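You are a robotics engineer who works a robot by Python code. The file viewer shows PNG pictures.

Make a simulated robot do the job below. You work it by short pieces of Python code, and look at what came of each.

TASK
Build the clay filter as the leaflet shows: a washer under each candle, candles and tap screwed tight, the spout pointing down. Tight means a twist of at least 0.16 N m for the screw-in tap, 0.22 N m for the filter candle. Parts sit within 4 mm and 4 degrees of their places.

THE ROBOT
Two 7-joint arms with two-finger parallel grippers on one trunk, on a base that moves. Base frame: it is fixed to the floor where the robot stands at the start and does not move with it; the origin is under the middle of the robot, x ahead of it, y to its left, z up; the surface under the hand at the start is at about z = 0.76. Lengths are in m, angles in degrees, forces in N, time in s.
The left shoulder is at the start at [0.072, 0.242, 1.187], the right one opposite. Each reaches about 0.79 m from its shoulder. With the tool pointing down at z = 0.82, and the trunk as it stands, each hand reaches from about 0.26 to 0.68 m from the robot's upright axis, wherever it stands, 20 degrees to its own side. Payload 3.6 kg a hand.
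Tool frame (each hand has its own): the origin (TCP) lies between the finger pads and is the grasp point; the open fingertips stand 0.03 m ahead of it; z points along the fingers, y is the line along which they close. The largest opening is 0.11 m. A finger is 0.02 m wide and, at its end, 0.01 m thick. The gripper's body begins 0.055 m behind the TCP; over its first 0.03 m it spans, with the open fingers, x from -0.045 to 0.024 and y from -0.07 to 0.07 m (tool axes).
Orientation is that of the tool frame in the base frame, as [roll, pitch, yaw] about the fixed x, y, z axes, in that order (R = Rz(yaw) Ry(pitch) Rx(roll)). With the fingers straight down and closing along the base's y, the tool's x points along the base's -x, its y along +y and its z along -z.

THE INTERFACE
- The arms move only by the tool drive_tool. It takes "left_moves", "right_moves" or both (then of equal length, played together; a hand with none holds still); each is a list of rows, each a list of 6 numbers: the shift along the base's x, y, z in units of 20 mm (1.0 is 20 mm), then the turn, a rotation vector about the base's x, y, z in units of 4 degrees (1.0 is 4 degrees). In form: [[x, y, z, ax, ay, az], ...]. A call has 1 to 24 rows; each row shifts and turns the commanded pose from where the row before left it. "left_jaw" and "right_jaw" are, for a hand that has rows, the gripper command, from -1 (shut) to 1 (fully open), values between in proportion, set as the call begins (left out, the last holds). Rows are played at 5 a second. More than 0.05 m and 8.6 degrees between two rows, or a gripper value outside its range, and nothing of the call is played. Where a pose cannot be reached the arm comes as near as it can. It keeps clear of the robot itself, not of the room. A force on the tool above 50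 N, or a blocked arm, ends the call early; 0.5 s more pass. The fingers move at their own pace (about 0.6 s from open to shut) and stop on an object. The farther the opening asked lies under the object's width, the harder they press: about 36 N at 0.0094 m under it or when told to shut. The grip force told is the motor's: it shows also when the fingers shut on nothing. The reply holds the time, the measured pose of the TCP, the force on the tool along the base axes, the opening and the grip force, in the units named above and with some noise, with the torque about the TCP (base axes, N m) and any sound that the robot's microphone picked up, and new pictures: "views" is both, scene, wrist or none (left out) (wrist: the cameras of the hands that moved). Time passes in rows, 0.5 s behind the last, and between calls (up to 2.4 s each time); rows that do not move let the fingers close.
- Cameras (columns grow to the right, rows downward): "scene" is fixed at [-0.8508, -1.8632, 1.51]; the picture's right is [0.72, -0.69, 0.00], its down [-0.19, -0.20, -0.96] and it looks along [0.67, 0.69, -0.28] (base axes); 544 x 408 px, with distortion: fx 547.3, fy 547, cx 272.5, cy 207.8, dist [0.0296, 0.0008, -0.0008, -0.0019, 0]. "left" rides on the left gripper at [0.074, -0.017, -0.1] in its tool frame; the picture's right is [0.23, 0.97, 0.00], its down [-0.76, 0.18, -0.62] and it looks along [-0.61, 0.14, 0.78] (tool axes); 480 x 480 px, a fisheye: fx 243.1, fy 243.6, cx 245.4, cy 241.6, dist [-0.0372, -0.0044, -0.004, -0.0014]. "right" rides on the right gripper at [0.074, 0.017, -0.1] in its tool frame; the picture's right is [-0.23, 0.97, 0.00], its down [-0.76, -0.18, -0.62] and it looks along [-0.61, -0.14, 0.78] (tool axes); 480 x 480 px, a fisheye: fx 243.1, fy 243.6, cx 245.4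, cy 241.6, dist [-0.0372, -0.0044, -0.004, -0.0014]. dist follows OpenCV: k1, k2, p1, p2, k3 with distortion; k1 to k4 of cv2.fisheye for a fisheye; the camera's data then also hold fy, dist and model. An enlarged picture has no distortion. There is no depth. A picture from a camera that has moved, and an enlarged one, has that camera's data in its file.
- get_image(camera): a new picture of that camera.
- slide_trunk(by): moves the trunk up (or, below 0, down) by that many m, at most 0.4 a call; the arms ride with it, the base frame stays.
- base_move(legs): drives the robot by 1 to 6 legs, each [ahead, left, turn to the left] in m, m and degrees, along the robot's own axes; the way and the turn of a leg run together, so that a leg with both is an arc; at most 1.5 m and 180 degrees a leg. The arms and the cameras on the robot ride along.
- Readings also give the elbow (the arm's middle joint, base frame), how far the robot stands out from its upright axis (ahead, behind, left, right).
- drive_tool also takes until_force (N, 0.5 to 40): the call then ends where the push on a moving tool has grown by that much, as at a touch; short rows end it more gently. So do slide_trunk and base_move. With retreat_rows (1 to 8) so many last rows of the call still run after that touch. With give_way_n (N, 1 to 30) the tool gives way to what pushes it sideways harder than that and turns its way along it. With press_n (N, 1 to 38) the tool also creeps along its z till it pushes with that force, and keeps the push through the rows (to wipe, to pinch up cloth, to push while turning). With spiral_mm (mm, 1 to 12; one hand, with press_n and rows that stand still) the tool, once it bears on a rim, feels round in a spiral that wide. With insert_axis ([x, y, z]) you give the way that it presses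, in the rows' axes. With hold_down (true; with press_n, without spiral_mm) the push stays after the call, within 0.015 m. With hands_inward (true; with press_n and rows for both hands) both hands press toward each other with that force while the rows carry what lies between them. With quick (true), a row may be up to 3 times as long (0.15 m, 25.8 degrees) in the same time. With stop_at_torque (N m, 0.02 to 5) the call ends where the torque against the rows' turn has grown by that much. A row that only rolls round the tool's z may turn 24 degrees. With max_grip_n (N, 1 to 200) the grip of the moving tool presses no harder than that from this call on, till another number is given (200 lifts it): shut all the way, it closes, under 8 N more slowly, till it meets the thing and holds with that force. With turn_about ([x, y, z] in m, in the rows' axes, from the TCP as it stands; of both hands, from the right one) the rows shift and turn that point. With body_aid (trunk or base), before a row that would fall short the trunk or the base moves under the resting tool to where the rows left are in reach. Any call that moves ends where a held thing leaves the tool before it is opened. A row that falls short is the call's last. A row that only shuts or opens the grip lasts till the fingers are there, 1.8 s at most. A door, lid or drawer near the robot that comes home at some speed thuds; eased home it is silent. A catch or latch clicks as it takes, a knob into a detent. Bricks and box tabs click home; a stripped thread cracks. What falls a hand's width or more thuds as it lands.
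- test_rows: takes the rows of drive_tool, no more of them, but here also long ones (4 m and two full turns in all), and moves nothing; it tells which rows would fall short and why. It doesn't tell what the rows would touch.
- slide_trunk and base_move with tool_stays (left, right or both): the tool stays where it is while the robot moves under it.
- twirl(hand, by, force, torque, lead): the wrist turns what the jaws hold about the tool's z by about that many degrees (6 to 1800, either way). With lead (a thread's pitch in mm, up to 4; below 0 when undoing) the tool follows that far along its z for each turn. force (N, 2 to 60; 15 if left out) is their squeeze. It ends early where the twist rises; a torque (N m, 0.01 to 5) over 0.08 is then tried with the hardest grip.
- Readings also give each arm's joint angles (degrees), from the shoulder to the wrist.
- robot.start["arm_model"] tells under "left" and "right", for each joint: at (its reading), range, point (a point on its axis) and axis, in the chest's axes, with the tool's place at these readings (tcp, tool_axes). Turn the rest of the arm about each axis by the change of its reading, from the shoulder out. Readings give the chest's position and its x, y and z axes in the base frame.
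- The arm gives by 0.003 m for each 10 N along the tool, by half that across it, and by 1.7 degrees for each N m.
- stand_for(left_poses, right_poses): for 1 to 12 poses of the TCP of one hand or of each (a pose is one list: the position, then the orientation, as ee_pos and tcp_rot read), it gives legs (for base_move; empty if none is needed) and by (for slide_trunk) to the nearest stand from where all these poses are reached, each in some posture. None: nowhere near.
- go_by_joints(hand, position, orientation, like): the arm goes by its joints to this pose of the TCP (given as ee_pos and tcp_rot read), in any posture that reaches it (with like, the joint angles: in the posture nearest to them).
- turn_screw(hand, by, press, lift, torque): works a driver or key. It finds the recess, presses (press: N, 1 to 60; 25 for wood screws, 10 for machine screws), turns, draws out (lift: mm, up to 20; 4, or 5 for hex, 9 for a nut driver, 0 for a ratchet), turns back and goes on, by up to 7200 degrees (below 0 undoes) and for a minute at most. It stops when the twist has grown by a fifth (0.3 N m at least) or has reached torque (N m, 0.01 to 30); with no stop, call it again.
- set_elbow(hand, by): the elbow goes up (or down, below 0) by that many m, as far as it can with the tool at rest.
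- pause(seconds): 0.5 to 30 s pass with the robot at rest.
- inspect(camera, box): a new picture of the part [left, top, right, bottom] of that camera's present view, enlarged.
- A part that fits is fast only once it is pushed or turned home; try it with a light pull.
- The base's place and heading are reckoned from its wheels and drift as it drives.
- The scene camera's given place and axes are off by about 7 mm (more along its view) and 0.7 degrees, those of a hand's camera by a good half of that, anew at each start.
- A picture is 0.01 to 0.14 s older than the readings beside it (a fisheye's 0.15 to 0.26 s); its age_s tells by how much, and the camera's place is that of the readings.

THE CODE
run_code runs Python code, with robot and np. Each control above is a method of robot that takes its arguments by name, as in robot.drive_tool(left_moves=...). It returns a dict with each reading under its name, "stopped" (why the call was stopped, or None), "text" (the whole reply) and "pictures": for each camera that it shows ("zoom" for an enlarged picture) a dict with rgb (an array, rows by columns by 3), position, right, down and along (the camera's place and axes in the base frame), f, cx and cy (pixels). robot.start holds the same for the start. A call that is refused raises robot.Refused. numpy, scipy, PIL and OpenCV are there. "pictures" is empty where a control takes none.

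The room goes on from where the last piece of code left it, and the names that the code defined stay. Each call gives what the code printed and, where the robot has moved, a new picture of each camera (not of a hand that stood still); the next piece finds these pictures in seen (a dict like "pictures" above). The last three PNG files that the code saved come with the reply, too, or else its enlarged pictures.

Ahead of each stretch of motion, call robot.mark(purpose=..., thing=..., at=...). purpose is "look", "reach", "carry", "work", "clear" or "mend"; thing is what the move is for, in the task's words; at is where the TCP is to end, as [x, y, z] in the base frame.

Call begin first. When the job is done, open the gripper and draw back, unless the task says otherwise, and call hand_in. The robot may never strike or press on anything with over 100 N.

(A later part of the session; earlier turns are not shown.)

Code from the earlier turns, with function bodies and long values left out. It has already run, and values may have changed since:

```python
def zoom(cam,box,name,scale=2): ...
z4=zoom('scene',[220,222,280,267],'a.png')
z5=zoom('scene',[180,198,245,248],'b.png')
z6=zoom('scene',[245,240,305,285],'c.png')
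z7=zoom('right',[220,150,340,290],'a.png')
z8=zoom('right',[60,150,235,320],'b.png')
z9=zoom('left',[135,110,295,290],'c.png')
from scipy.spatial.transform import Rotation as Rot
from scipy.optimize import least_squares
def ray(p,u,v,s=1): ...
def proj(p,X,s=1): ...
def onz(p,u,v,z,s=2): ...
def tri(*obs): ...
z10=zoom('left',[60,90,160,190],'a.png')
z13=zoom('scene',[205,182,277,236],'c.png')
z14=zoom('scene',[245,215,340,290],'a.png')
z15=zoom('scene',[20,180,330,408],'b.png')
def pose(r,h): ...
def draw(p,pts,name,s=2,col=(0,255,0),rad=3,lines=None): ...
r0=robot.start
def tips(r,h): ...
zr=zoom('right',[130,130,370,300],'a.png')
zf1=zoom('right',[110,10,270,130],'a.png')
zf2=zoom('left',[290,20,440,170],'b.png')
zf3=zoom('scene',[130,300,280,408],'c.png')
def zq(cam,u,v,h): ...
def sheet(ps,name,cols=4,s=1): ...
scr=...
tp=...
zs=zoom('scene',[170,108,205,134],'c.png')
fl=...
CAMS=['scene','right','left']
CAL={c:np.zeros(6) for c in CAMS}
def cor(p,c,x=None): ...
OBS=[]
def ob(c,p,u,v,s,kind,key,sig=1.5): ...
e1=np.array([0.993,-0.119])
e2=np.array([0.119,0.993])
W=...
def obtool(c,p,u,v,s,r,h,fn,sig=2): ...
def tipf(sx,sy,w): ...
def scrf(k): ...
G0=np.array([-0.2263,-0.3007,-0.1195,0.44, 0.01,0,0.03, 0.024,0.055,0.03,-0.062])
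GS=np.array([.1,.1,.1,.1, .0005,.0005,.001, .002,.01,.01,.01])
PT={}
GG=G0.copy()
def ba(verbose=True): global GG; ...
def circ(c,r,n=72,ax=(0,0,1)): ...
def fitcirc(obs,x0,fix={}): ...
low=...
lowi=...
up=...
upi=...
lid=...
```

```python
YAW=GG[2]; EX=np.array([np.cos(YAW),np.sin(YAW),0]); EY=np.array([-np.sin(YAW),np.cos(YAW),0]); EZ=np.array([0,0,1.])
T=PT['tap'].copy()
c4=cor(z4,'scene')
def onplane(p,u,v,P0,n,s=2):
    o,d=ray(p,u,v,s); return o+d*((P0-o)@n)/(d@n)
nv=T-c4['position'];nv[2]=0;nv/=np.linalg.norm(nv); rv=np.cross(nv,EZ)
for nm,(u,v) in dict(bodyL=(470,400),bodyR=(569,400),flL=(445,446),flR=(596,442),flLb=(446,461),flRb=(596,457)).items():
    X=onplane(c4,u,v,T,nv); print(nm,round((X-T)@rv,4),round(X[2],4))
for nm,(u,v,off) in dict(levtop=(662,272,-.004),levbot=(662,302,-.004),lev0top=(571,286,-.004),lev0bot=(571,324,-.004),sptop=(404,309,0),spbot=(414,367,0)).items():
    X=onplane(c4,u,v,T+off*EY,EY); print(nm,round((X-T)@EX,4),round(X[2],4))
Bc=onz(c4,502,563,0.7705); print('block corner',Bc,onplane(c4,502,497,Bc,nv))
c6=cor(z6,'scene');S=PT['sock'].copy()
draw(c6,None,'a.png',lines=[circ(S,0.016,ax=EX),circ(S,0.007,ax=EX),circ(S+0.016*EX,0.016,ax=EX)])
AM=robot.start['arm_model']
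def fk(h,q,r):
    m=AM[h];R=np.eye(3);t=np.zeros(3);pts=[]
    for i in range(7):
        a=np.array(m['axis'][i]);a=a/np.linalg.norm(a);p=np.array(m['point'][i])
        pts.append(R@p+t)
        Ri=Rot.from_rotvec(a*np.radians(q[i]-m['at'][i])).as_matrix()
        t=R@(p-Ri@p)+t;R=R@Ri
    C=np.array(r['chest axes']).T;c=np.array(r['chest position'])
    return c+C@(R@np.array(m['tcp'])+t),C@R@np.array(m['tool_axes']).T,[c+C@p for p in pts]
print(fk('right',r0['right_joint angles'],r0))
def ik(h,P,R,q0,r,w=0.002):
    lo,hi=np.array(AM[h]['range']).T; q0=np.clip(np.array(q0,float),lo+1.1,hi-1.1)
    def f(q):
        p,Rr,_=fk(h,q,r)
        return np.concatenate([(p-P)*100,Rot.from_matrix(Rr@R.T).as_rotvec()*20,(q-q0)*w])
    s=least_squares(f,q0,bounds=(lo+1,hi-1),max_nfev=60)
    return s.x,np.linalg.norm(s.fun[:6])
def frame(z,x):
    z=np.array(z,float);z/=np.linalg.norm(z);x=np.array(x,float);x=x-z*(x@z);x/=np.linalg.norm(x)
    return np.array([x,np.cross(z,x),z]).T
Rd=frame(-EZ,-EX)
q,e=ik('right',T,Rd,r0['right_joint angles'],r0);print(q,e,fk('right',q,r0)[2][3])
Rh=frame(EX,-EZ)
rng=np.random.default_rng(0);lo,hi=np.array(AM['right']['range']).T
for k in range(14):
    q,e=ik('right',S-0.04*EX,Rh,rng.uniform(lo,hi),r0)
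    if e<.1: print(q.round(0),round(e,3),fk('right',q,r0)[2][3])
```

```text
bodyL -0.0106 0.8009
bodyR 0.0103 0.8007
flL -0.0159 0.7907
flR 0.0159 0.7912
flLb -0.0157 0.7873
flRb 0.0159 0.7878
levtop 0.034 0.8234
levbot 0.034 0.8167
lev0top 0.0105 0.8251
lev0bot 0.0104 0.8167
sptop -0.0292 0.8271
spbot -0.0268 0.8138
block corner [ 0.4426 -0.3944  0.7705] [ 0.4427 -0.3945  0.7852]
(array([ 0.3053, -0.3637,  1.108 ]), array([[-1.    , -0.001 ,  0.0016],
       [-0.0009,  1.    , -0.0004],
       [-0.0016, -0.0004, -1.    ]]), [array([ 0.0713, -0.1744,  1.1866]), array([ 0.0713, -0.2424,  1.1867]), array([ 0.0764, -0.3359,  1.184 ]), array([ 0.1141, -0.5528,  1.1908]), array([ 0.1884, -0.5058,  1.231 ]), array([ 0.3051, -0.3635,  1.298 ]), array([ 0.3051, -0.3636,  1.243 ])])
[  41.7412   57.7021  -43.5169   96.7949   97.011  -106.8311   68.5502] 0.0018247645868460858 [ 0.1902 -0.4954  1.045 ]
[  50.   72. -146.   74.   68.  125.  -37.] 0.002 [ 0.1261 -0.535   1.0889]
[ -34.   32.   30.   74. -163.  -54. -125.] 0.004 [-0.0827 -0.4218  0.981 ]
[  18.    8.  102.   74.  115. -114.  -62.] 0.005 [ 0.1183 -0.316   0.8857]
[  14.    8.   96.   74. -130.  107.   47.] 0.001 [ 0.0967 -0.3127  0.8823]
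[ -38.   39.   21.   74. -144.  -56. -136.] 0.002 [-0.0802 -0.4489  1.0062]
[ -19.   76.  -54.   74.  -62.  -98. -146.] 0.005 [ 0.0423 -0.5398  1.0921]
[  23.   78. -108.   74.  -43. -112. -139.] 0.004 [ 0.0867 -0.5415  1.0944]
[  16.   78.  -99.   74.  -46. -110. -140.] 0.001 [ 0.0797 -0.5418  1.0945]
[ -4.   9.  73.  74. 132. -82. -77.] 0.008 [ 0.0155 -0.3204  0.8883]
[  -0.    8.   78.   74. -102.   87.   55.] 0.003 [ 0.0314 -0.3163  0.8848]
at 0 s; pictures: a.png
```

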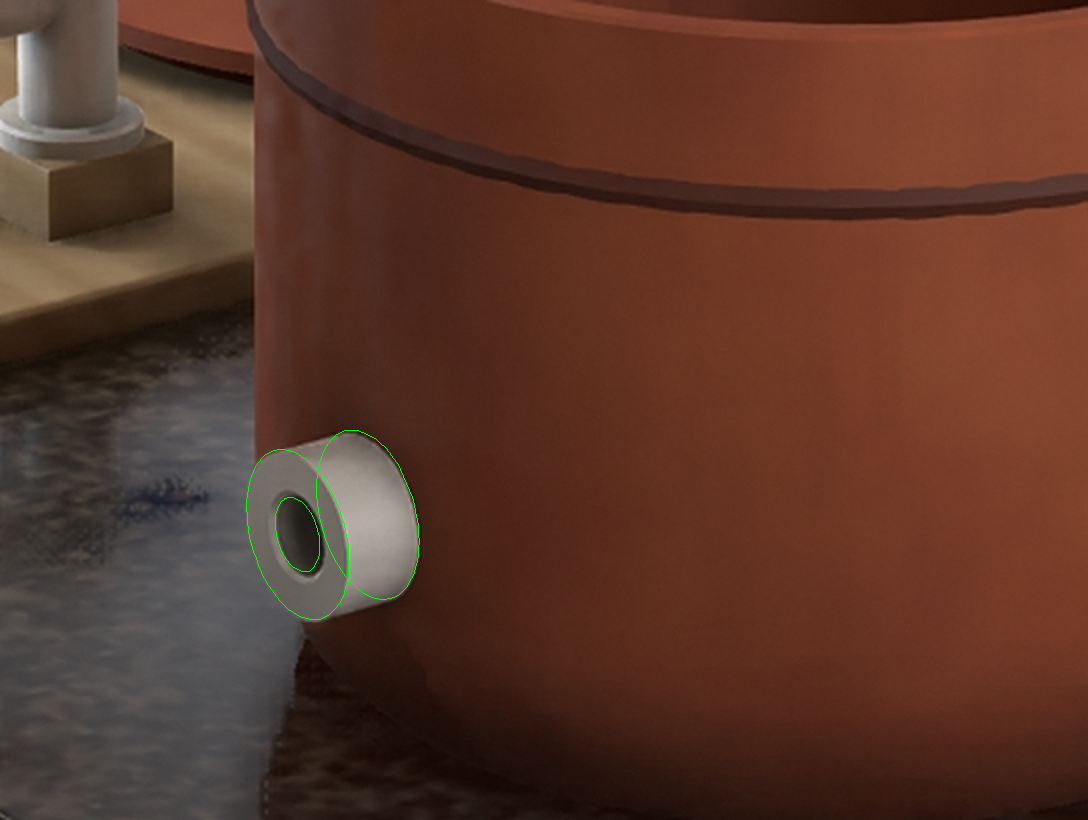

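```python
from scipy.spatial.transform import Slerp
LAST=dict(r0)
def upd(r,show=True):
    for k,v in r.items():
        if k not in('pictures',): LAST[k]=v
    if show: print(r['text'])
    return r
def cur(h): return pose(LAST,h)
def jaw(w): return float(np.clip(w/0.055-1,-1,1))
def mkrows(P0,R0,wps,vmax=0.04,wmax=7.5,blend=0.03,n=None,nmin=2):
    Ps=[np.array(P0,float)];Rs=[R0]
    for P,R in wps: Ps.append(np.array(P,float));Rs.append(Rs[-1] if R is None else R)
    L=[max(np.linalg.norm(Ps[i+1]-Ps[i])/vmax,np.degrees(Rot.from_matrix(Rs[i+1]@Rs[i].T).magnitude())/wmax,1e-4) for i in range(len(wps))]
    s=np.concatenate([[0],np.cumsum(L)]); Ps=np.array(Ps); sl=Slerp(s,Rot.from_matrix(np.array(Rs)))
    lin=lambda t: np.array([np.interp(t,s,Ps[:,k]) for k in range(3)])
    def pos(t):
        for i in range(1,len(s)-1):
            a=min(.45,blend/max(np.linalg.norm(Ps[i]-Ps[i-1]),1e-6))*L[i-1];b=min(.45,blend/max(np.linalg.norm(Ps[i+1]-Ps[i]),1e-6))*L[i]
            if s[i]-a<t<s[i]+b:
                u=(t-s[i]+a)/(a+b); return (1-u)**2*lin(s[i]-a)+2*u*(1-u)*Ps[i]+u*u*lin(s[i]+b)
        return lin(t)
    if n is None: n=max(nmin,int(np.ceil(s[-1]+2)))
    w=np.minimum(1,np.minimum(np.arange(1,n+1),np.arange(n,0,-1))/3.); ts=np.cumsum(w)/w.sum()*s[-1]; ts[-1]=s[-1]
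    rows=[];Pp=Ps[0];Rp=Rot.from_matrix(R0)
    for t in ts:
        P=pos(t);R=sl(min(t,s[-1]))
        rows.append([float(a) for a in np.concatenate([(P-Pp)/0.02,np.degrees((R*Rp.inv()).as_rotvec())/4])]);Pp=P;Rp=R
    return rows
def brief(r,h):
    print('t',r['t'],'stop',r['stopped'],'P',r[h+'_ee_pos'],r[h+'_tcp_rot'],'F',r[h+'_wrist_force'],'T',r[h+'_torque'],'w',r[h+'_grip_width'],r[h+'_gripper_force'],'q',r[h+'_joint angles'],'el',r[h+'_elbow'],{k:v for k,v in r.items() if k not in r0})
def play(h,rows,j=None,**kw):
    k=int(np.ceil(len(rows)/24)); m=int(np.ceil(len(rows)/k))
    for i in range(0,len(rows),m):
        a={h+'_moves':rows[i:i+m]}
        if j is not None and i==0: a[h+'_jaw']=j
        r=upd(robot.drive_tool(**a,**kw),False)
        if r['stopped']: break
    brief(r,h); return r
def go(h,wps,j=None,vmax=0.04,wmax=7.5,blend=0.03,n=None,**kw):
    return play(h,mkrows(*cur(h),wps,vmax,wmax,blend,n),j,**kw)
def test(h,wps):
    P,R=cur(h);rows=[]
    for P2,R2 in wps:
        R2=R if R2 is None else R2;P2=np.array(P2,float)
        rows.append([float(a) for a in np.concatenate([(P2-P)/0.02,np.degrees(Rot.from_matrix(R2@R.T).as_rotvec())/4])]);P,R=P2,R2
    r=robot.test_rows(**{h+'_moves':rows});print(r['text']);return r
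def roll(R,deg): return R@Rot.from_euler('z',deg,degrees=True).as_matrix()
def mark(p,t,at): robot.mark(purpose=p,thing=t,at=[round(float(a),4) for a in at])
Tg=np.array([T[0],T[1],0.826])
r=test('right',[(Tg+[0,0,.07],Rd),(Tg,None),(Tg+[0,0,.06],None),(S-0.09*EX+0.12*EY+0.05*EZ,Rh),(S-0.08*EX,Rh),(S-0.04*EX,roll(Rh,-20)),(S-0.04*EX,roll(Rh,130)),(S-0.04*EX,roll(Rh,280))])
print({k:v for k,v in r.items() if k!='text'})
mark('reach','screw-in tap',Tg)
r=go('right',[(Tg+[0,0,.065],Rd)],j=jaw(0.045));print(r['text'])
```

```text
right hand would fall short: row 4, 5, 6, 7, 8 (row 4: joint 3, 7 at its end (1 is at the shoulder); short by 0.043 m and 15.0 degrees; another posture of the arm reaches the last pose; with body_aid the robot looks for a place from which the rows are in reach)
{'stopped': None, 'right hand would fall short': 'row 4, 5, 6, 7, 8 (row 4: joint 3, 7 at its end (1 is at the shoulder); short by 0.043 m and 15.0 degrees; another posture of the arm reaches the last pose; with body_aid the robot looks for a place from which the rows are in reach)', 'pictures': {}}
t 2.8 stop None P [0.4561, -0.3871, 0.8909] [-179.9, -0.1, 173.2] F [-0.7, -0.7, 0.7] T [0.03, -0.03, -0.05] w 0.045 0.1 q [44.4, 59.9, -38.5, 102.1, 107.1, -118.9, 76.2] el [0.1946, -0.5015, 1.0588] {"right joints allow a turn about the tool's z of": [100.0, -260.0]}
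t: 2.8
left_ee_pos: [0.4074, -0.0643, 1.1542]
left_tcp_rot: [179.9, -0.1, -180.0]
left_wrist_force: [0.3, -0.3, -0.1]
left_torque: [0.0, -0.01, 0.0]
left_grip_width: 0.1097
left_gripper_force: 0.0
left_joint angles: [129.6, 1.0, -96.9, 85.7, -91.4, 105.1, -131.3]
left_elbow: [0.3403, 0.2187, 1.3475]
right_ee_pos: [0.4561, -0.3871, 0.8909]
right_tcp_rot: [-179.9, -0.1, 173.2]
right_wrist_force: [-0.7, -0.7, 0.7]
right_torque: [0.03, -0.03, -0.05]
right_grip_width: 0.045
right_gripper_force: 0.1
right_joint angles: [44.4, 59.9, -38.5, 102.1, 107.1, -118.9, 76.2]
right_elbow: [0.1946, -0.5015, 1.0588]
right joints allow a turn about the tool's z of: [100.0, -260.0]
trunk travel left (down, up): [-0.303, 0.46]
robot x, y, heading: [-0.0036, 0.0003, 0.1]
stands out: [0.512, 0.27, 0.297, 0.579]
chest position: [0.0537, -0.0006, 1.188]
chest axes: [[0.9893, 0.0001, -0.1462], [0.0, 1.0, 0.0002], [0.1462, -0.0002, 0.9893]]
at 3 s; pictures: scene, right
```

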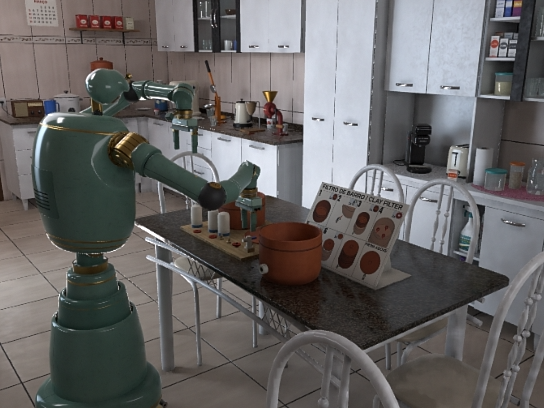

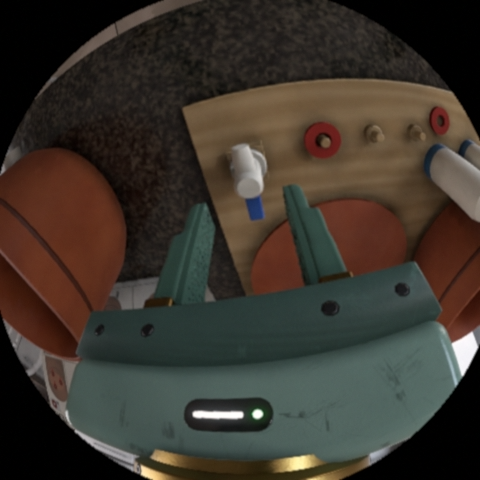

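```python
r1=dict(LAST)
y1=zoom('right',[175,90,345,250],'a.png')
y2=zoom('right',[300,90,460,200],'b.png')
y3=zoom('scene',[215,192,290,250],'c.png')
print(y1['position'],seen['right']['position'])
P,R=cur('right');print(P+R@np.array([0.074,0.017,-0.1]))
for nm,p,c in [('y1',y1,'right'),('y2',y2,'right')]:
    print(nm,{k:proj(cor(p,c),PT[k],2)[0].round(0) for k in ['tap','spout','bc1','peg1','peg2','peg3','wA']})
print(proj(cor(y3,'scene'),tips(r1,'right'),2),proj(cor(y3,'scene'),[P+R@scrf(k)(GG) for k in range(4)],2))
print(proj(cor(y1,'right'),[P+R@tipf(sx,sy,.045)(GG) for sy in(-1,1) for sx in(1,-1)],2))
```

```text
[ 0.3866 -0.36    0.9901] [ 0.3866 -0.36    0.9901]
[ 0.3848 -0.3613  0.991 ]
y1 {'tap': array([395., 648.]), 'spout': array([355., 441.]), 'bc1': array([ 51., 193.]), 'peg1': array([785., 396.]), 'peg2': array([1134.,  314.]), 'peg3': array([1510.,  225.]), 'wA': array([1794.,   21.])}
y2 {'tap': array([-82., 935.]), 'spout': array([-100.,  843.]), 'bc1': array([-236.,  731.]), 'peg1': array([ 93., 822.]), 'peg2': array([249., 785.]), 'peg3': array([417., 746.]), 'wA': array([545., 654.])}
[[510.6548 553.7974]
 [572.1205 539.8423]
 [415.1827 511.6991]
 [476.1683 498.207 ]] [[518.1496 242.2676]
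 [472.7071 224.7026]
 [365.4912 183.26  ]
 [322.4061 166.6062]]
[[189.9212 719.1748]
 [236.4562 837.3174]
 [539.75   644.1136]
 [560.1362 773.3533]]
at 3 s; pictures: a.png, b.png, c.png
```

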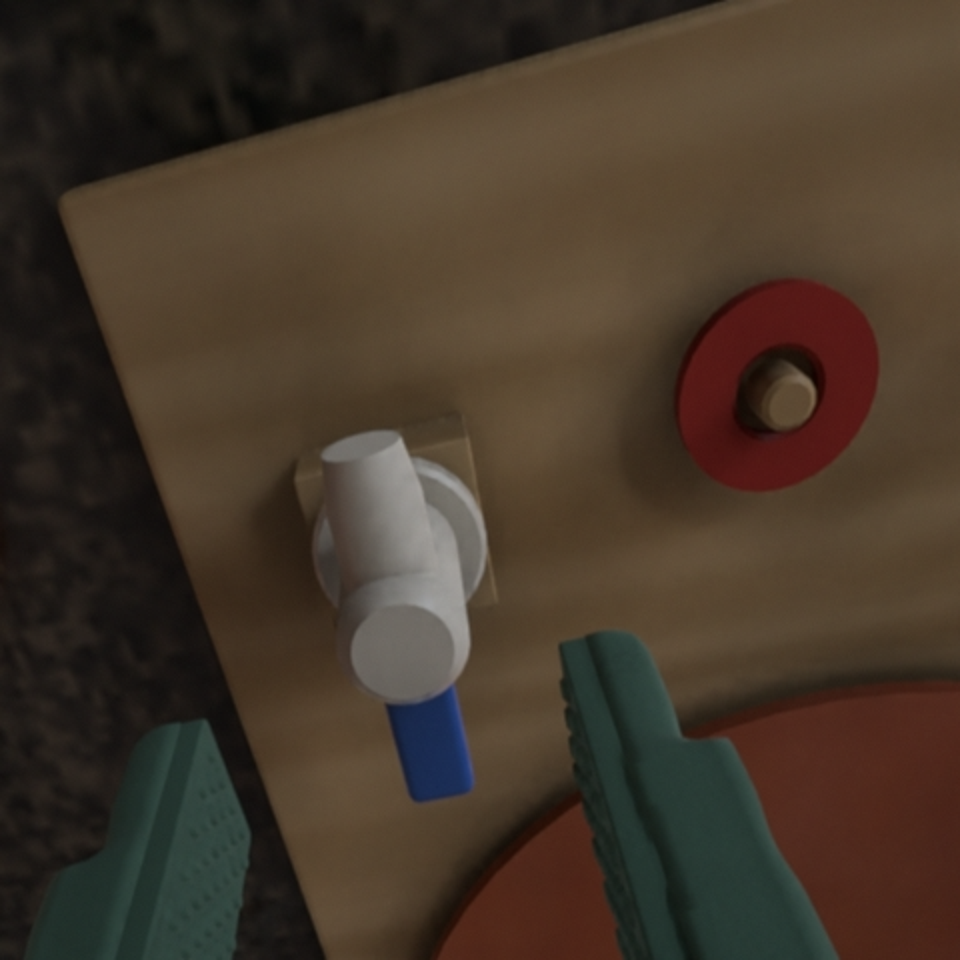

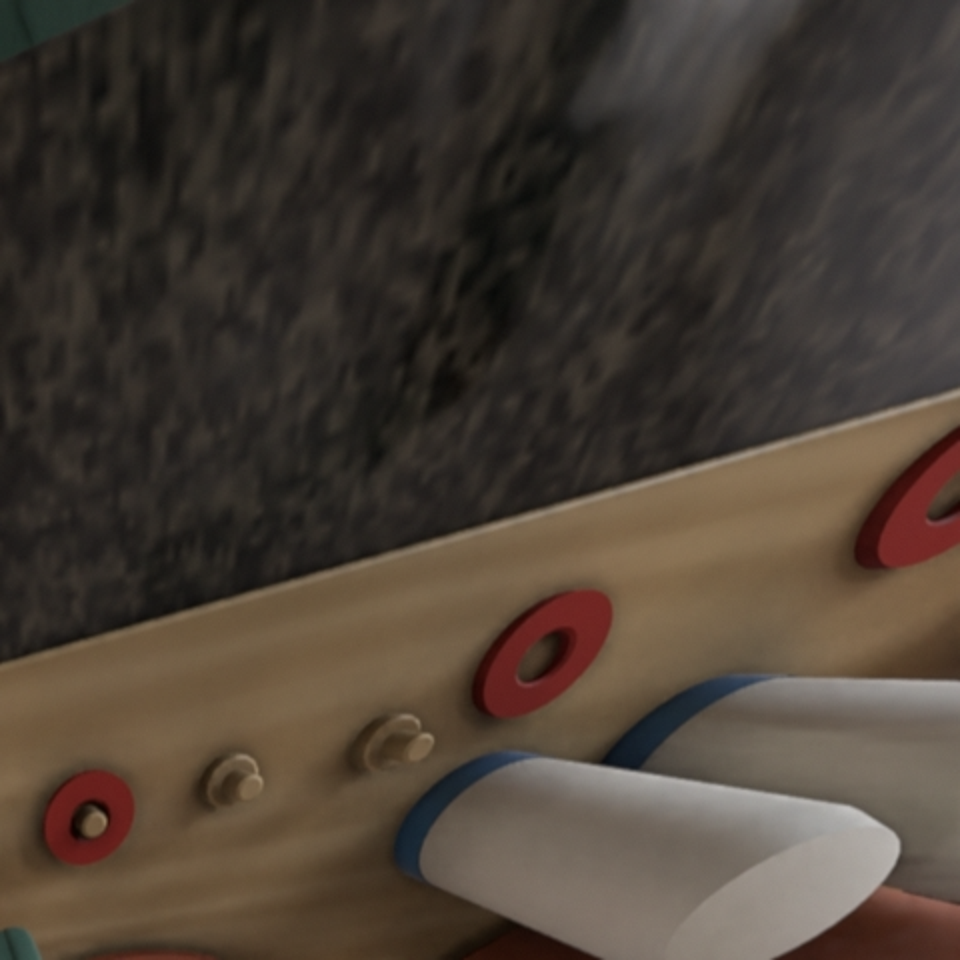

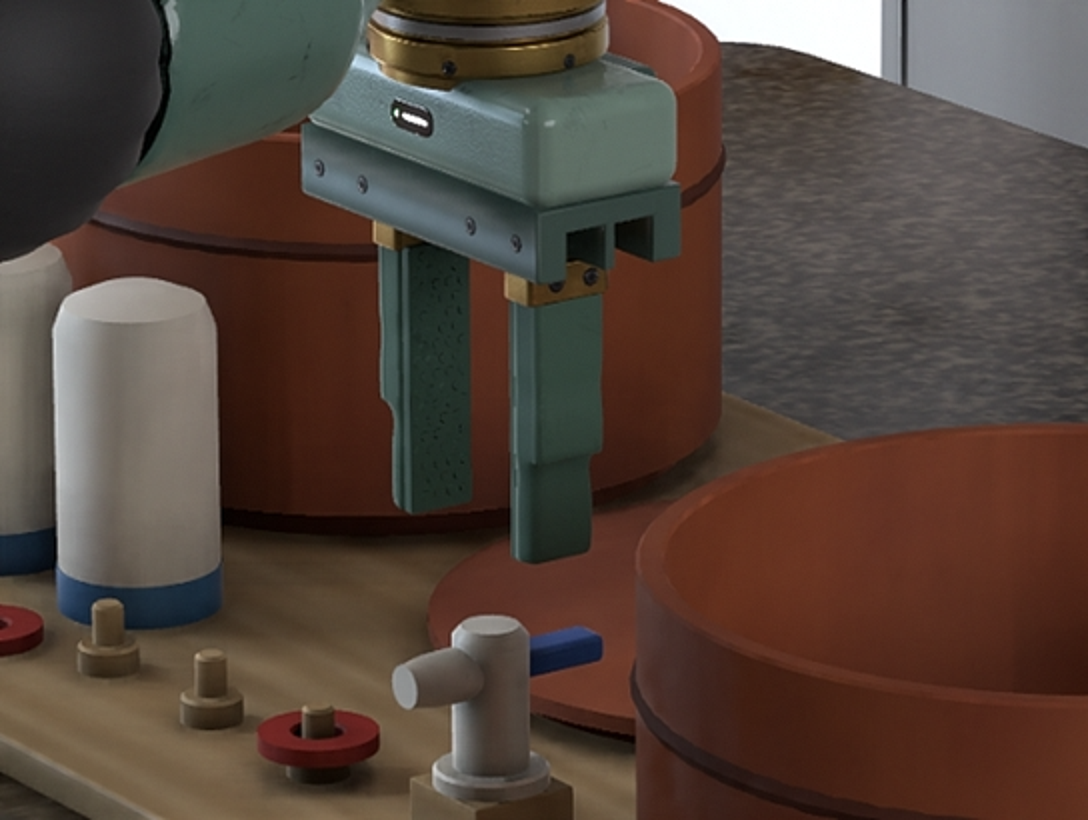

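```python
def mount(h):
    s=1 if h=='right' else -1; a=np.radians(13.16)*s; t=np.radians(38.54)
    u=np.array([np.cos(a),np.sin(a),0]); rt=np.array([-np.sin(a),np.cos(a),0])
    al=-u*np.sin(t)+EZ*np.cos(t); dn=np.cross(al,rt)
    return np.array([0.0736,0.0172*s,-0.1002]),np.array([rt,dn,al]).T
def toolpose(p,h):
    t,Mm=mount(h); M=np.array([p['right'],p['down'],p['along']]).T; U,_,V=np.linalg.svd(M);R=U@V@Mm.T
    return np.array(p['position'])-R@t,R
def now(h):
    return toolpose(robot.get_image(camera=h)['pictures'][h],h)
eul=lambda R: Rot.from_matrix(R).as_euler('xyz',degrees=True).round(2)
for i in range(3):
    for h in('right','left'):
        P,R=now(h);print(h,P,eul(R))
for h in('right','left'):
    P,R=toolpose(r0['pictures'][h],h);print(P,eul(R),r0[h+'_ee_pos'],r0[h+'_tcp_rot'])
def asr(p,h):
    P,R=toolpose(p,h);return {h+'_ee_pos':P,h+'_tcp_rot':Rot.from_matrix(R).as_euler('xyz',degrees=True)}
for k,(p,u,v) in dict(tap=(y1,403,652),spout=(y1,361,446),bc1=(y1,59,201),peg1=(y1,789,403),peg2=(y2,251,787),peg3=(y2,420,748),wA=(y2,546.5,656)).items(): ob('right',p,u,v,2,'w',k,2)
for k,(u,v) in enumerate([(517,243),(471,226),(362.5,184),(319,168)]): obtool('scene',y3,u,v,2,asr(y1,'right'),'right',scrf(k),2)
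ba()
```

```text
right [ 0.4576 -0.3858  0.8898] [-179.91   -0.06  173.34]
left [ 0.4074 -0.0639  1.1549] [ 179.99   -0.08 -179.97]
right [ 0.4576 -0.3858  0.8898] [-179.91   -0.06  173.34]
left [ 0.4074 -0.0639  1.1549] [ 179.99   -0.08 -179.97]
right [ 0.4576 -0.3858  0.8898] [-179.91   -0.06  173.34]
left [ 0.4074 -0.0639  1.1549] [ 179.99   -0.08 -179.97]
[ 0.3073 -0.3636  1.1077] [-179.93    0.04 -179.96] [0.3067, -0.363, 1.1081] [-179.9, 0.0, -179.9]
[ 0.4072 -0.064   1.155 ] [-180.     -0.04 -179.97] [0.4071, -0.0644, 1.1543] [179.9, 0.0, -180.0]
scene [ 0.0072  0.0041 -0.0028  0.0031  0.0011 -0.0045] [0.0042 0.0029 0.0023 0.0011 0.002  0.0009]
right [-0.0014 -0.0027  0.0028 -0.0042  0.0049  0.0043] [0.0002 0.0007 0.0013 0.0013 0.0012 0.0015]
left [0.0021 0.0006 0.0031 0.002  0.0063 0.0065] [0.0003 0.0007 0.0013 0.0015 0.0014 0.0013]
[-0.2187 -0.2953 -0.1169  0.4398  0.0097  0.0003  0.0295  0.0231  0.0458  0.0251 -0.0636]
bc1 [ 0.3892 -0.4202  0.77  ] [0.0007 0.0004 0.0013]
bc2 [0.4455 0.0534 0.7702] [0.0012 0.0011 0.0014]
leaf [ 0.581  -0.4976  0.7615] [0.0021 0.0022 0.0034]
peg1 [ 0.4564 -0.3134  0.7903] [0.0007 0.0005 0.0013]
peg2 [ 0.4628 -0.2586  0.7903] [0.0008 0.0005 0.0013]
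peg3 [ 0.4691 -0.2048  0.7909] [0.0009 0.0007 0.0013]
sock [ 0.3065 -0.62    0.8089] [0.001  0.0008 0.0014]
spout [ 0.4306 -0.3807  0.8199] [0.0007 0.0004 0.0013]
tap [ 0.4581 -0.3842  0.8318] [0.0007 0.0004 0.0013]
wA [ 0.459  -0.16    0.7765] [0.0009 0.0007 0.0013]
wB [ 0.4535 -0.0604  0.7765] [0.0011 0.0009 0.0014]
rms 0.7651170079486803 [(np.int64(19), 'scene', (0, 2), np.float64(3.0)), (np.int64(20), 'scene', (1, 5), np.float64(4.3))]
at 3 s; pictures: none, as the robot has not moved
```

```python
cur=now
YAW=np.radians(-6.75); EX=np.array([np.cos(YAW),np.sin(YAW),0]); EY=np.array([-np.sin(YAW),np.cos(YAW),0])
Rd=frame(-EZ,-EX);Rh=frame(EX,-EZ)
T=PT['tap'].copy();S=PT['sock'].copy();Tg=np.array([T[0],T[1],0.825])
mark('reach','screw-in tap',Tg)
r=go('right',[(Tg,Rd)],vmax=0.025)
P,R=now('right');print(P-Tg,eul(R))
if np.linalg.norm((P-Tg)[:2])<0.0015:
    r=play('right',[[0]*6],j=-1)
P,R=now('right');print(P-Tg,eul(R))
y4=zoom('right',[190,160,310,280],'a.png')
y5=zoom('scene',[220,215,280,260],'b.png')
```

```text
t 4.3 stop None P [0.4562, -0.3831, 0.827] [179.7, 0.0, 172.9] F [0.2, -0.1, -0.6] T [-0.03, -0.02, -0.03] w 0.045 0.0 q [37.9, 55.5, -38.2, 96.7, 95.6, -109.2, 68.6] el [0.1853, -0.4905, 1.0308] {"right joints allow a turn about the tool's z of": [100.0, -240.0]}
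[-0.0006  0.0012  0.0015] [179.68   0.14 172.84]
t 4.8 stop None P [0.4565, -0.3832, 0.827] [179.8, -0.1, 173.0] F [-0.1, 0.1, -0.4] T [0.0, 0.0, -0.01] w 0.0195 36.5 q [38.0, 55.5, -38.3, 96.5, 95.7, -109.4, 68.5] el [0.1865, -0.491, 1.0343] {'left_mean force': [0.03, 0.08, 0.07], 'right_mean force': [-0.44, -0.09, 0.04], "right joints allow a turn about the tool's z of": [100.0, -240.0]}
[-0.0003  0.001   0.0014] [179.77   0.01 172.96]
at 5 s; pictures: scene, right, a.png, b.png
```

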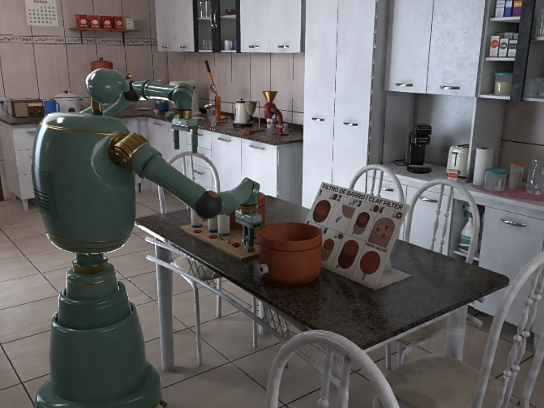

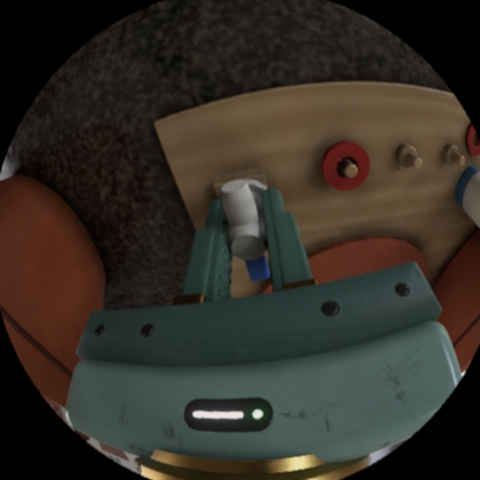

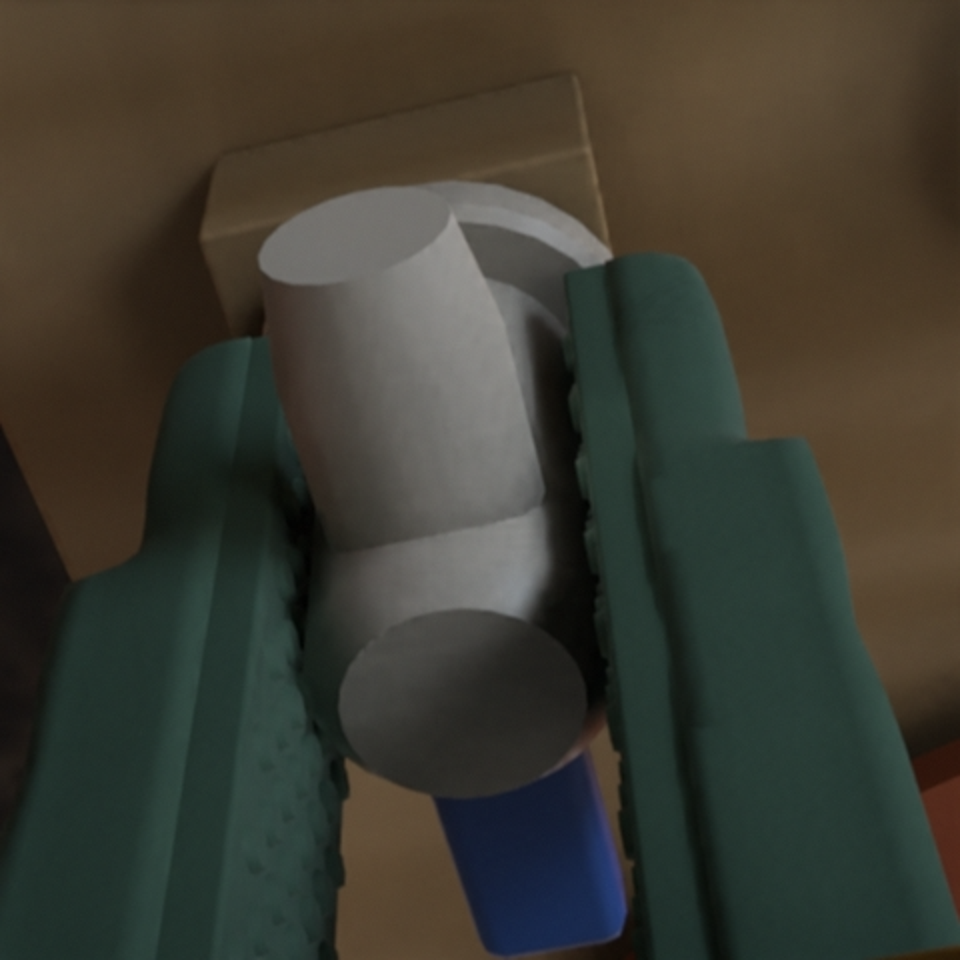

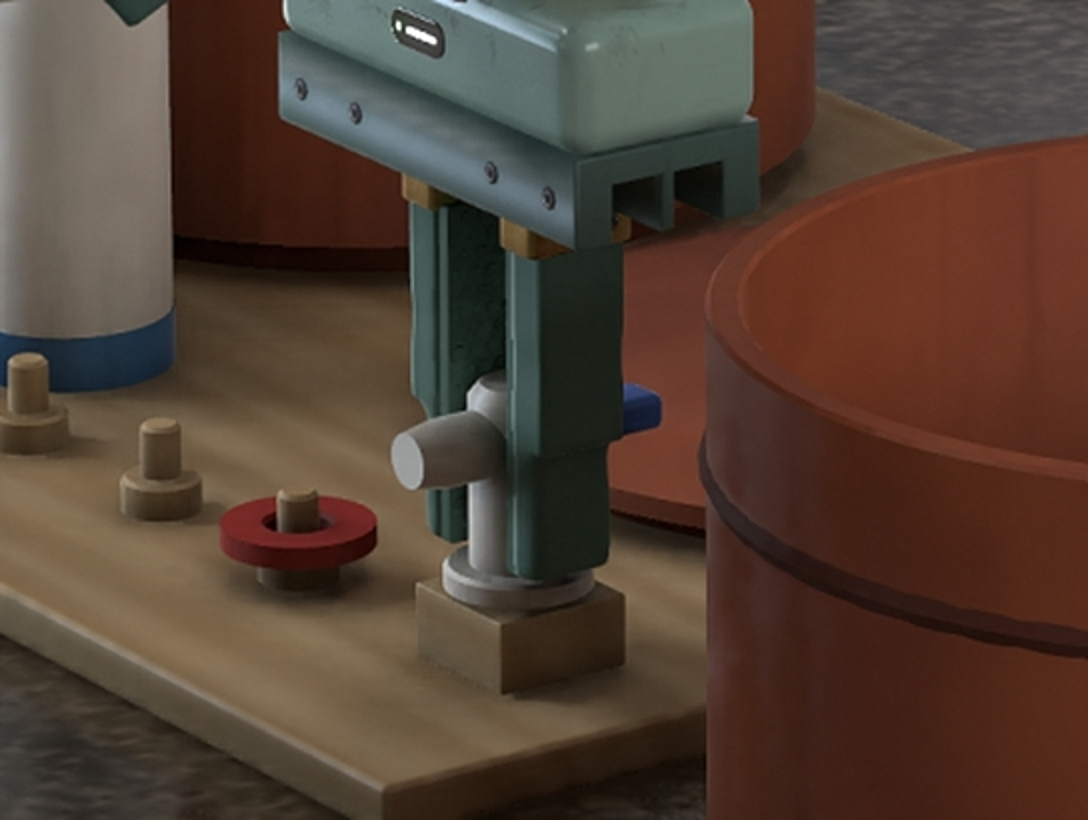

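```python
Pg,Rg=now('right')
Pre=S-0.075*EX
def sim(h,wps,q0=None,P0=None,R0=None,r=None,every=3):
    P,R=cur(h) if P0 is None else (P0,R0); q=np.array(LAST[h+'_joint angles'] if q0 is None else q0); r=r or LAST
    rows=mkrows(P,R,wps)
    for i,row in enumerate(rows):
        P=P+np.array(row[:3])*.02;R=Rot.from_rotvec(np.radians(np.array(row[3:])*4)).as_matrix()@R
        q2,e=ik(h,P,R,q,r)
        if i%every==0 or i==len(rows)-1: print(i,P,q2.round(0),round(e,2),np.abs(q2-q).max().round(0),fk(h,q2,r)[2][3])
        q=q2
    return q
up1=(Pg+[0,0,.06],Rg)
for rl in (0,60,90,120,150,180,210,240):
    print(rl,end=' ');test('right',[up1,(Pre+0.12*EY+0.06*EZ,roll(Rh,rl)),(Pre,None)])
q=sim('right',[up1,(Pre+0.12*EY+0.06*EZ,roll(Rh,90)),(Pre,None)])
```

```text
0 every row is in reach
60 every row is in reach
90 every row is in reach
120 every row is in reach
150 every row is in reach
180 every row is in reach
210 every row is in reach
240 every row is in reach
0 [ 0.4578 -0.3832  0.8397] [  39.   56.  -38.   98.   98. -111.   70.] 0.0 2.0 [ 0.1892 -0.4919  1.0363]
3 [ 0.4407 -0.392   0.884 ] [ 32.  67. -31. 108. 101. -99.  73.] 0.0 12.0 [ 0.1502 -0.5241  1.0729]
6 [ 0.3988 -0.4135  0.8816] [ 13.  96. -36. 119.  87. -38.  68.] 0.0 22.0 [ 0.0954 -0.5542  1.2002]
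9 [ 0.3594 -0.4338  0.8783] [  65.  104. -101.  123.   37.   -7.  102.] 0.01 34.0 [ 0.0305 -0.5518  1.2062]
12 [ 0.3199 -0.454   0.875 ] [ 110.  124. -144.  122.   27.    6.   97.] 0.0 7.0 [-0.0791 -0.5106  1.1312]
15 [ 0.2805 -0.4743  0.8718] [  78.  103. -146.  116.   66.   71.   40.] 0.0 23.0 [ 0.0125 -0.5495  1.1819]
18 [ 0.2442 -0.5117  0.8589] [  58.   85. -146.  106.   56.  123.   30.] 0.0 12.0 [ 0.0898 -0.5515  1.1395]
21 [ 0.2334 -0.5994  0.8148] [  47.   74. -146.   79.   61.  133.   45.] 0.0 8.0 [ 0.1164 -0.5381  1.0925]
22 [ 0.232  -0.6111  0.8089] [  45.   72. -146.   75.   63.  135.   47.] 0.0 4.0 [ 0.1187 -0.5346  1.0831]
at 5 s; pictures: scene
```

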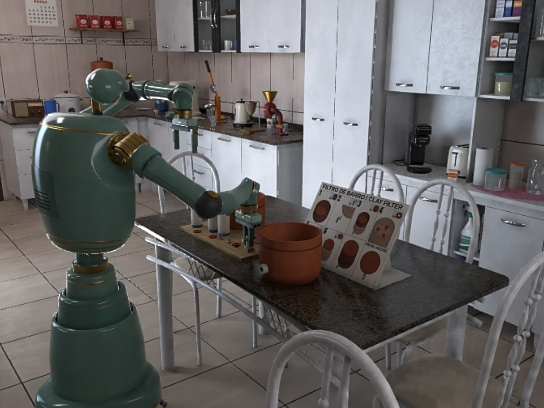

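```python
qa,e=ik('right',Pg+[-0.02,0,.075],Rg,LAST['right_joint angles'],LAST)
def jpath(h,qa,qb,n=10):
    for t in np.linspace(0,1,n+1):
        q=qa+(qb-qa)*t;P,R,pts=fk(h,q,LAST)
        print(round(t,1),'tcp',P,'tip',P+R[:,2]*.055,'z',R[:,2].round(2),'wr',pts[5],'el',pts[3])
for like in ([-19,60,-30,74,40,90,-150],[-25,50,-10,74,10,80,-150],[-30,40,10,74,-20,70,-150]):
    qb,e=ik('right',Pre+0.03*EZ,roll(Rh,-135),like,LAST);print(qb.round(0),e)
    jpath('right',qa,qb)
```

```text
[ -43.   81.  -36.   82.   56.  106. -166.] 0.0012599851983921414
0.0 tcp [ 0.4378 -0.3832  0.9014] tip [ 0.4379 -0.383   0.8464] z [ 0.  0. -1.] wr [ 0.4377 -0.3839  1.0914] el [ 0.1801 -0.5148  1.0744]
0.1 tcp [ 0.4302 -0.3673  0.8517] tip [ 0.4325 -0.3567  0.7978] z [ 0.04  0.19 -0.98] wr [ 0.4224 -0.4038  1.0379] el [ 0.1585 -0.5191  1.0668]
0.2 tcp [ 0.4281 -0.3645  0.8101] tip [ 0.4367 -0.3472  0.7586] z [ 0.16  0.31 -0.94] wr [ 0.3985 -0.424   0.988 ] el [ 0.1372 -0.5233  1.0631]
0.3 tcp [ 0.4265 -0.3764  0.7761] tip [ 0.4438 -0.3566  0.7278] z [ 0.31  0.36 -0.88] wr [ 0.3668 -0.4446  0.943 ] el [ 0.1167 -0.5272  1.063 ]
0.4 tcp [ 0.4208 -0.4012  0.7512] tip [ 0.4475 -0.3827  0.7069] z [ 0.49  0.34 -0.81] wr [ 0.3285 -0.4653  0.9043] el [ 0.0977 -0.5308  1.0663]
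0.5 tcp [ 0.4077 -0.4351  0.7373] tip [ 0.4432 -0.4204  0.698 ] z [ 0.65  0.27 -0.71] wr [ 0.2849 -0.4862  0.873 ] el [ 0.0807 -0.5342  1.0724]
0.6 tcp [ 0.3859 -0.4732  0.7359] tip [ 0.4289 -0.4634  0.703 ] z [ 0.78  0.18 -0.6 ] wr [ 0.2376 -0.5071  0.8496] el [ 0.0662 -0.5374  1.0809]
0.7 tcp [ 0.356  -0.5113  0.7471] tip [ 0.4045 -0.5065  0.7218] z [ 0.88  0.09 -0.46] wr [ 0.1882 -0.5279  0.8346] el [ 0.0543 -0.5402  1.091 ]
0.8 tcp [ 0.3191 -0.547   0.7697] tip [ 0.3714 -0.5465  0.7528] z [ 0.95  0.01 -0.31] wr [ 0.1383 -0.5485  0.8281] el [ 0.0453 -0.5429  1.1021]
0.9 tcp [ 0.277  -0.5798  0.8013] tip [ 0.3313 -0.583   0.7931] z [ 0.99 -0.06 -0.15] wr [ 0.0896 -0.5689  0.8297] el [ 0.0392 -0.5452  1.1138]
1.0 tcp [ 0.232  -0.6111  0.8389] tip [ 0.2866 -0.6176  0.8389] z [ 0.99 -0.12  0.  ] wr [ 0.0433 -0.5889  0.8389] el [ 0.0359 -0.5473  1.1252]
[ -58.   55.   11.   82.   36.   71. -144.] 0.002792959304070257
0.0 tcp [ 0.4378 -0.3832  0.9014] tip [ 0.4379 -0.383   0.8464] z [ 0.  0. -1.] wr [ 0.4377 -0.3839  1.0914] el [ 0.1801 -0.5148  1.0744]
0.1 tcp [ 0.4423 -0.3671  0.8595] tip [ 0.4466 -0.3576  0.8055] z [ 0.08  0.17 -0.98] wr [ 0.4274 -0.4     1.046 ] el [ 0.1612 -0.5133  1.0557]
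0.2 tcp [ 0.4495 -0.3637  0.8235] tip [ 0.461  -0.3481  0.772 ] z [ 0.21  0.28 -0.94] wr [ 0.4096 -0.4175  1.0012] el [ 0.1388 -0.5119  1.0404]
0.3 tcp [ 0.4547 -0.3748  0.7932] tip [ 0.4752 -0.3571  0.7453] z [ 0.37  0.32 -0.87] wr [ 0.3843 -0.4362  0.9585] el [ 0.1136 -0.5105  1.029 ]
0.4 tcp [ 0.4534 -0.3996  0.7694] tip [ 0.4829 -0.3832  0.726 ] z [ 0.54  0.3  -0.79] wr [ 0.3514 -0.4561  0.9193] el [ 0.0861 -0.5092  1.0221]
0.5 tcp [ 0.4419 -0.4348  0.7538] tip [ 0.4797 -0.4226  0.7158] z [ 0.69  0.22 -0.69] wr [ 0.3114 -0.4769  0.8852] el [ 0.0573 -0.5079  1.0203]
0.6 tcp [ 0.4186 -0.4757  0.7482] tip [ 0.4631 -0.4691  0.7166] z [ 0.81  0.12 -0.58] wr [ 0.265  -0.4985  0.8576] el [ 0.028  -0.5066  1.0237]
0.7 tcp [ 0.3837 -0.5174  0.7541] tip [ 0.433  -0.5164  0.7297] z [ 0.9   0.02 -0.44] wr [ 0.2134 -0.5208  0.8381] el [-0.0007 -0.5054  1.0324]
0.8 tcp [ 0.339  -0.5554  0.7716] tip [ 0.3914 -0.5588  0.7553] z [ 0.95 -0.06 -0.3 ] wr [ 0.158  -0.5434  0.8279] el [-0.0278 -0.5042  1.0464]
0.9 tcp [ 0.2874 -0.5869  0.8004] tip [ 0.3415 -0.5929  0.7924] z [ 0.98 -0.11 -0.15] wr [ 0.1006 -0.5662  0.828 ] el [-0.0524 -0.503   1.0654]
1.0 tcp [ 0.232  -0.6112  0.8389] tip [ 0.2866 -0.6176  0.8389] z [ 0.99 -0.12  0.  ] wr [ 0.0433 -0.5889  0.8389] el [-0.0735 -0.5017  1.089 ]
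[ -49.   38.   27.   82.    9.   56. -121.] 0.0011891450471622508
0.0 tcp [ 0.4378 -0.3832  0.9014] tip [ 0.4379 -0.383   0.8464] z [ 0.  0. -1.] wr [ 0.4377 -0.3839  1.0914] el [ 0.1801 -0.5148  1.0744]
0.1 tcp [ 0.4571 -0.3676  0.8687] tip [ 0.4641 -0.3596  0.8147] z [ 0.13  0.15 -0.98] wr [ 0.4329 -0.3953  1.0551] el [ 0.1667 -0.5089  1.0507]
0.2 tcp [ 0.4767 -0.3655  0.8406] tip [ 0.4927 -0.3528  0.7895] z [ 0.29  0.23 -0.93] wr [ 0.4217 -0.4096  1.017 ] el [ 0.148  -0.5029  1.0288]
0.3 tcp [ 0.4916 -0.3789  0.817 ] tip [ 0.5172 -0.365   0.7703] z [ 0.47  0.25 -0.85] wr [ 0.4032 -0.4267  0.9781] el [ 0.1241 -0.4967  1.0101]
0.4 tcp [ 0.4964 -0.4067  0.7981] tip [ 0.5311 -0.3952  0.757 ] z [ 0.63  0.21 -0.75] wr [ 0.3764 -0.4464  0.9399] el [ 0.0958 -0.4902  0.9954]
0.5 tcp [ 0.4869 -0.4453  0.7848] tip [ 0.5292 -0.4386  0.7503] z [ 0.77  0.12 -0.63] wr [ 0.3408 -0.4683  0.904 ] el [ 0.0637 -0.4836  0.986 ]
0.6 tcp [ 0.4611 -0.4891  0.7784] tip [ 0.5089 -0.4883  0.7511] z [ 0.87  0.01 -0.5 ] wr [ 0.2962 -0.4918  0.8725] el [ 0.0288 -0.4767  0.9824]
0.7 tcp [ 0.4196 -0.5319  0.7802] tip [ 0.4708 -0.5364  0.7606] z [ 0.93 -0.08 -0.36] wr [ 0.2428 -0.5164  0.8479] el [-0.0075 -0.4696  0.9855]
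0.8 tcp [ 0.3649 -0.5684  0.791 ] tip [ 0.418  -0.5763  0.779 ] z [ 0.97 -0.14 -0.22] wr [ 0.1816 -0.5413  0.8326] el [-0.0441 -0.4622  0.9956]
0.9 tcp [ 0.3011 -0.5952  0.8108] tip [ 0.3551 -0.6038  0.8055] z [ 0.98 -0.16 -0.1 ] wr [ 0.1143 -0.5657  0.8289] el [-0.0796 -0.4544  1.0127]
1.0 tcp [ 0.232  -0.6111  0.8389] tip [ 0.2866 -0.6176  0.8389] z [ 0.99 -0.12  0.  ] wr [ 0.0433 -0.5889  0.8389] el [-0.1125 -0.4464  1.0369]
at 5 s; pictures: none, as the robot has not moved
```

```python
def Rz(d): return Rot.from_euler('z',d,degrees=True).as_matrix()
mid=frame([0.62,-0.45,-0.64],[-0.6,0.1,-0.7])
wp=[(Pg+[0,0,.06],Rg),(np.array([0.33,-0.45,0.90]),mid),(Pre-0.02*EX+0.05*EY+0.03*EZ,Rh),(Pre-0.02*EX,None)]
q=sim('right',wp,every=2)
for rl in (-20,-40,150,):
    print(rl,end=' ');test('right',wp+[(S-0.04*EX,None),(S-0.04*EX,roll(Rh,rl))])
for rl in (200,240,280,300,320,360):
    print(rl,end=' ');test('right',wp+[(S-0.04*EX,None),(S-0.04*EX,roll(Rh,rl/3)),(S-0.04*EX,roll(Rh,rl*2/3)),(S-0.04*EX,roll(Rh,rl))])
```

```text
0 [ 0.4578 -0.3832  0.8392] [  39.   56.  -38.   98.   98. -111.   70.] 0.0 2.0 [ 0.1892 -0.4918  1.0361]
2 [ 0.4507 -0.3869  0.881 ] [  41.   62.  -38.  105.  102. -114.   76.] 0.0 5.0 [ 0.1812 -0.5077  1.0593]
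4 [ 0.4145 -0.4058  0.891 ] [ 28.  75. -34. 122.  84. -97.  82.] 0.0 10.0 [ 0.1288 -0.5386  1.101 ]
6 [ 0.3789 -0.4245  0.8948] [ 18.  89. -39. 134.  58. -82.  98.] 0.0 14.0 [ 0.0997 -0.5535  1.1639]
8 [ 0.3423 -0.4442  0.8977] [ 12.  97. -50. 141.  30. -83. 123.] 0.0 14.0 [ 0.0909 -0.5545  1.2006]
10 [ 0.3091 -0.4704  0.8886] [  5. 101. -63. 139.  -3. -84. 147.] 0.0 19.0 [ 0.088  -0.5531  1.2203]
12 [ 0.2758 -0.5028  0.8705] [  6.  99. -81. 127. -32. -89. 171.] 0.0 13.0 [ 0.0783 -0.5546  1.2061]
14 [ 0.2426 -0.5352  0.8523] [  77.  107. -146.  118.  -58.  -74.  171.] 3.28 7.0 [-0.0071 -0.5449  1.1912]
16 [ 0.2159 -0.5777  0.8277] [  81.  113. -146.  113.  -68.  -65.  171.] 8.55 5.0 [-0.0362 -0.5356  1.1949]
18 [ 0.2121 -0.6088  0.8089] [ 120.  146. -146.  107. -111.  -20.  171.] 9.05 41.0 [-0.1509 -0.43    1.0723]
-20 every row is in reach
-40 every row is in reach
150 every row is in reach
200 every row is in reach
240 right hand would fall short: row 8 (row 8: joint 7 at its end (1 is at the shoulder); short by 0.0 m and 39.0 degrees; another posture of the arm reaches the last pose; with body_aid the robot looks for a place from which the rows are in reach)
280 right hand would fall short: row 8 (row 8: joint 3, 7 at its end (1 is at the shoulder); short by 0.002 m and 70.0 degrees; another posture of the arm reaches the last pose; with body_aid the robot looks for a place from which the rows are in reach)
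300 right hand would fall short: row 8 (row 8: joint 3, 7 at its end (1 is at the shoulder); short by 0.001 m and 90.0 degrees; another posture of the arm reaches the last pose; with body_aid the robot looks for a place from which the rows are in reach)
320 right hand would fall short: row 7, 8 (row 7: joint 3, 7 at its end (1 is at the shoulder); short by 0.001 m and 4.0 degrees; another posture of the arm reaches the last pose; with body_aid the robot looks for a place from which the rows are in reach)
360 right hand would fall short: row 7, 8 (row 7: joint 3, 7 at its end (1 is at the shoulder); short by 0.002 m and 30.0 degrees; another posture of the arm reaches the last pose; with body_aid the robot looks for a place from which the rows are in reach)
at 5 s; pictures: scene
```

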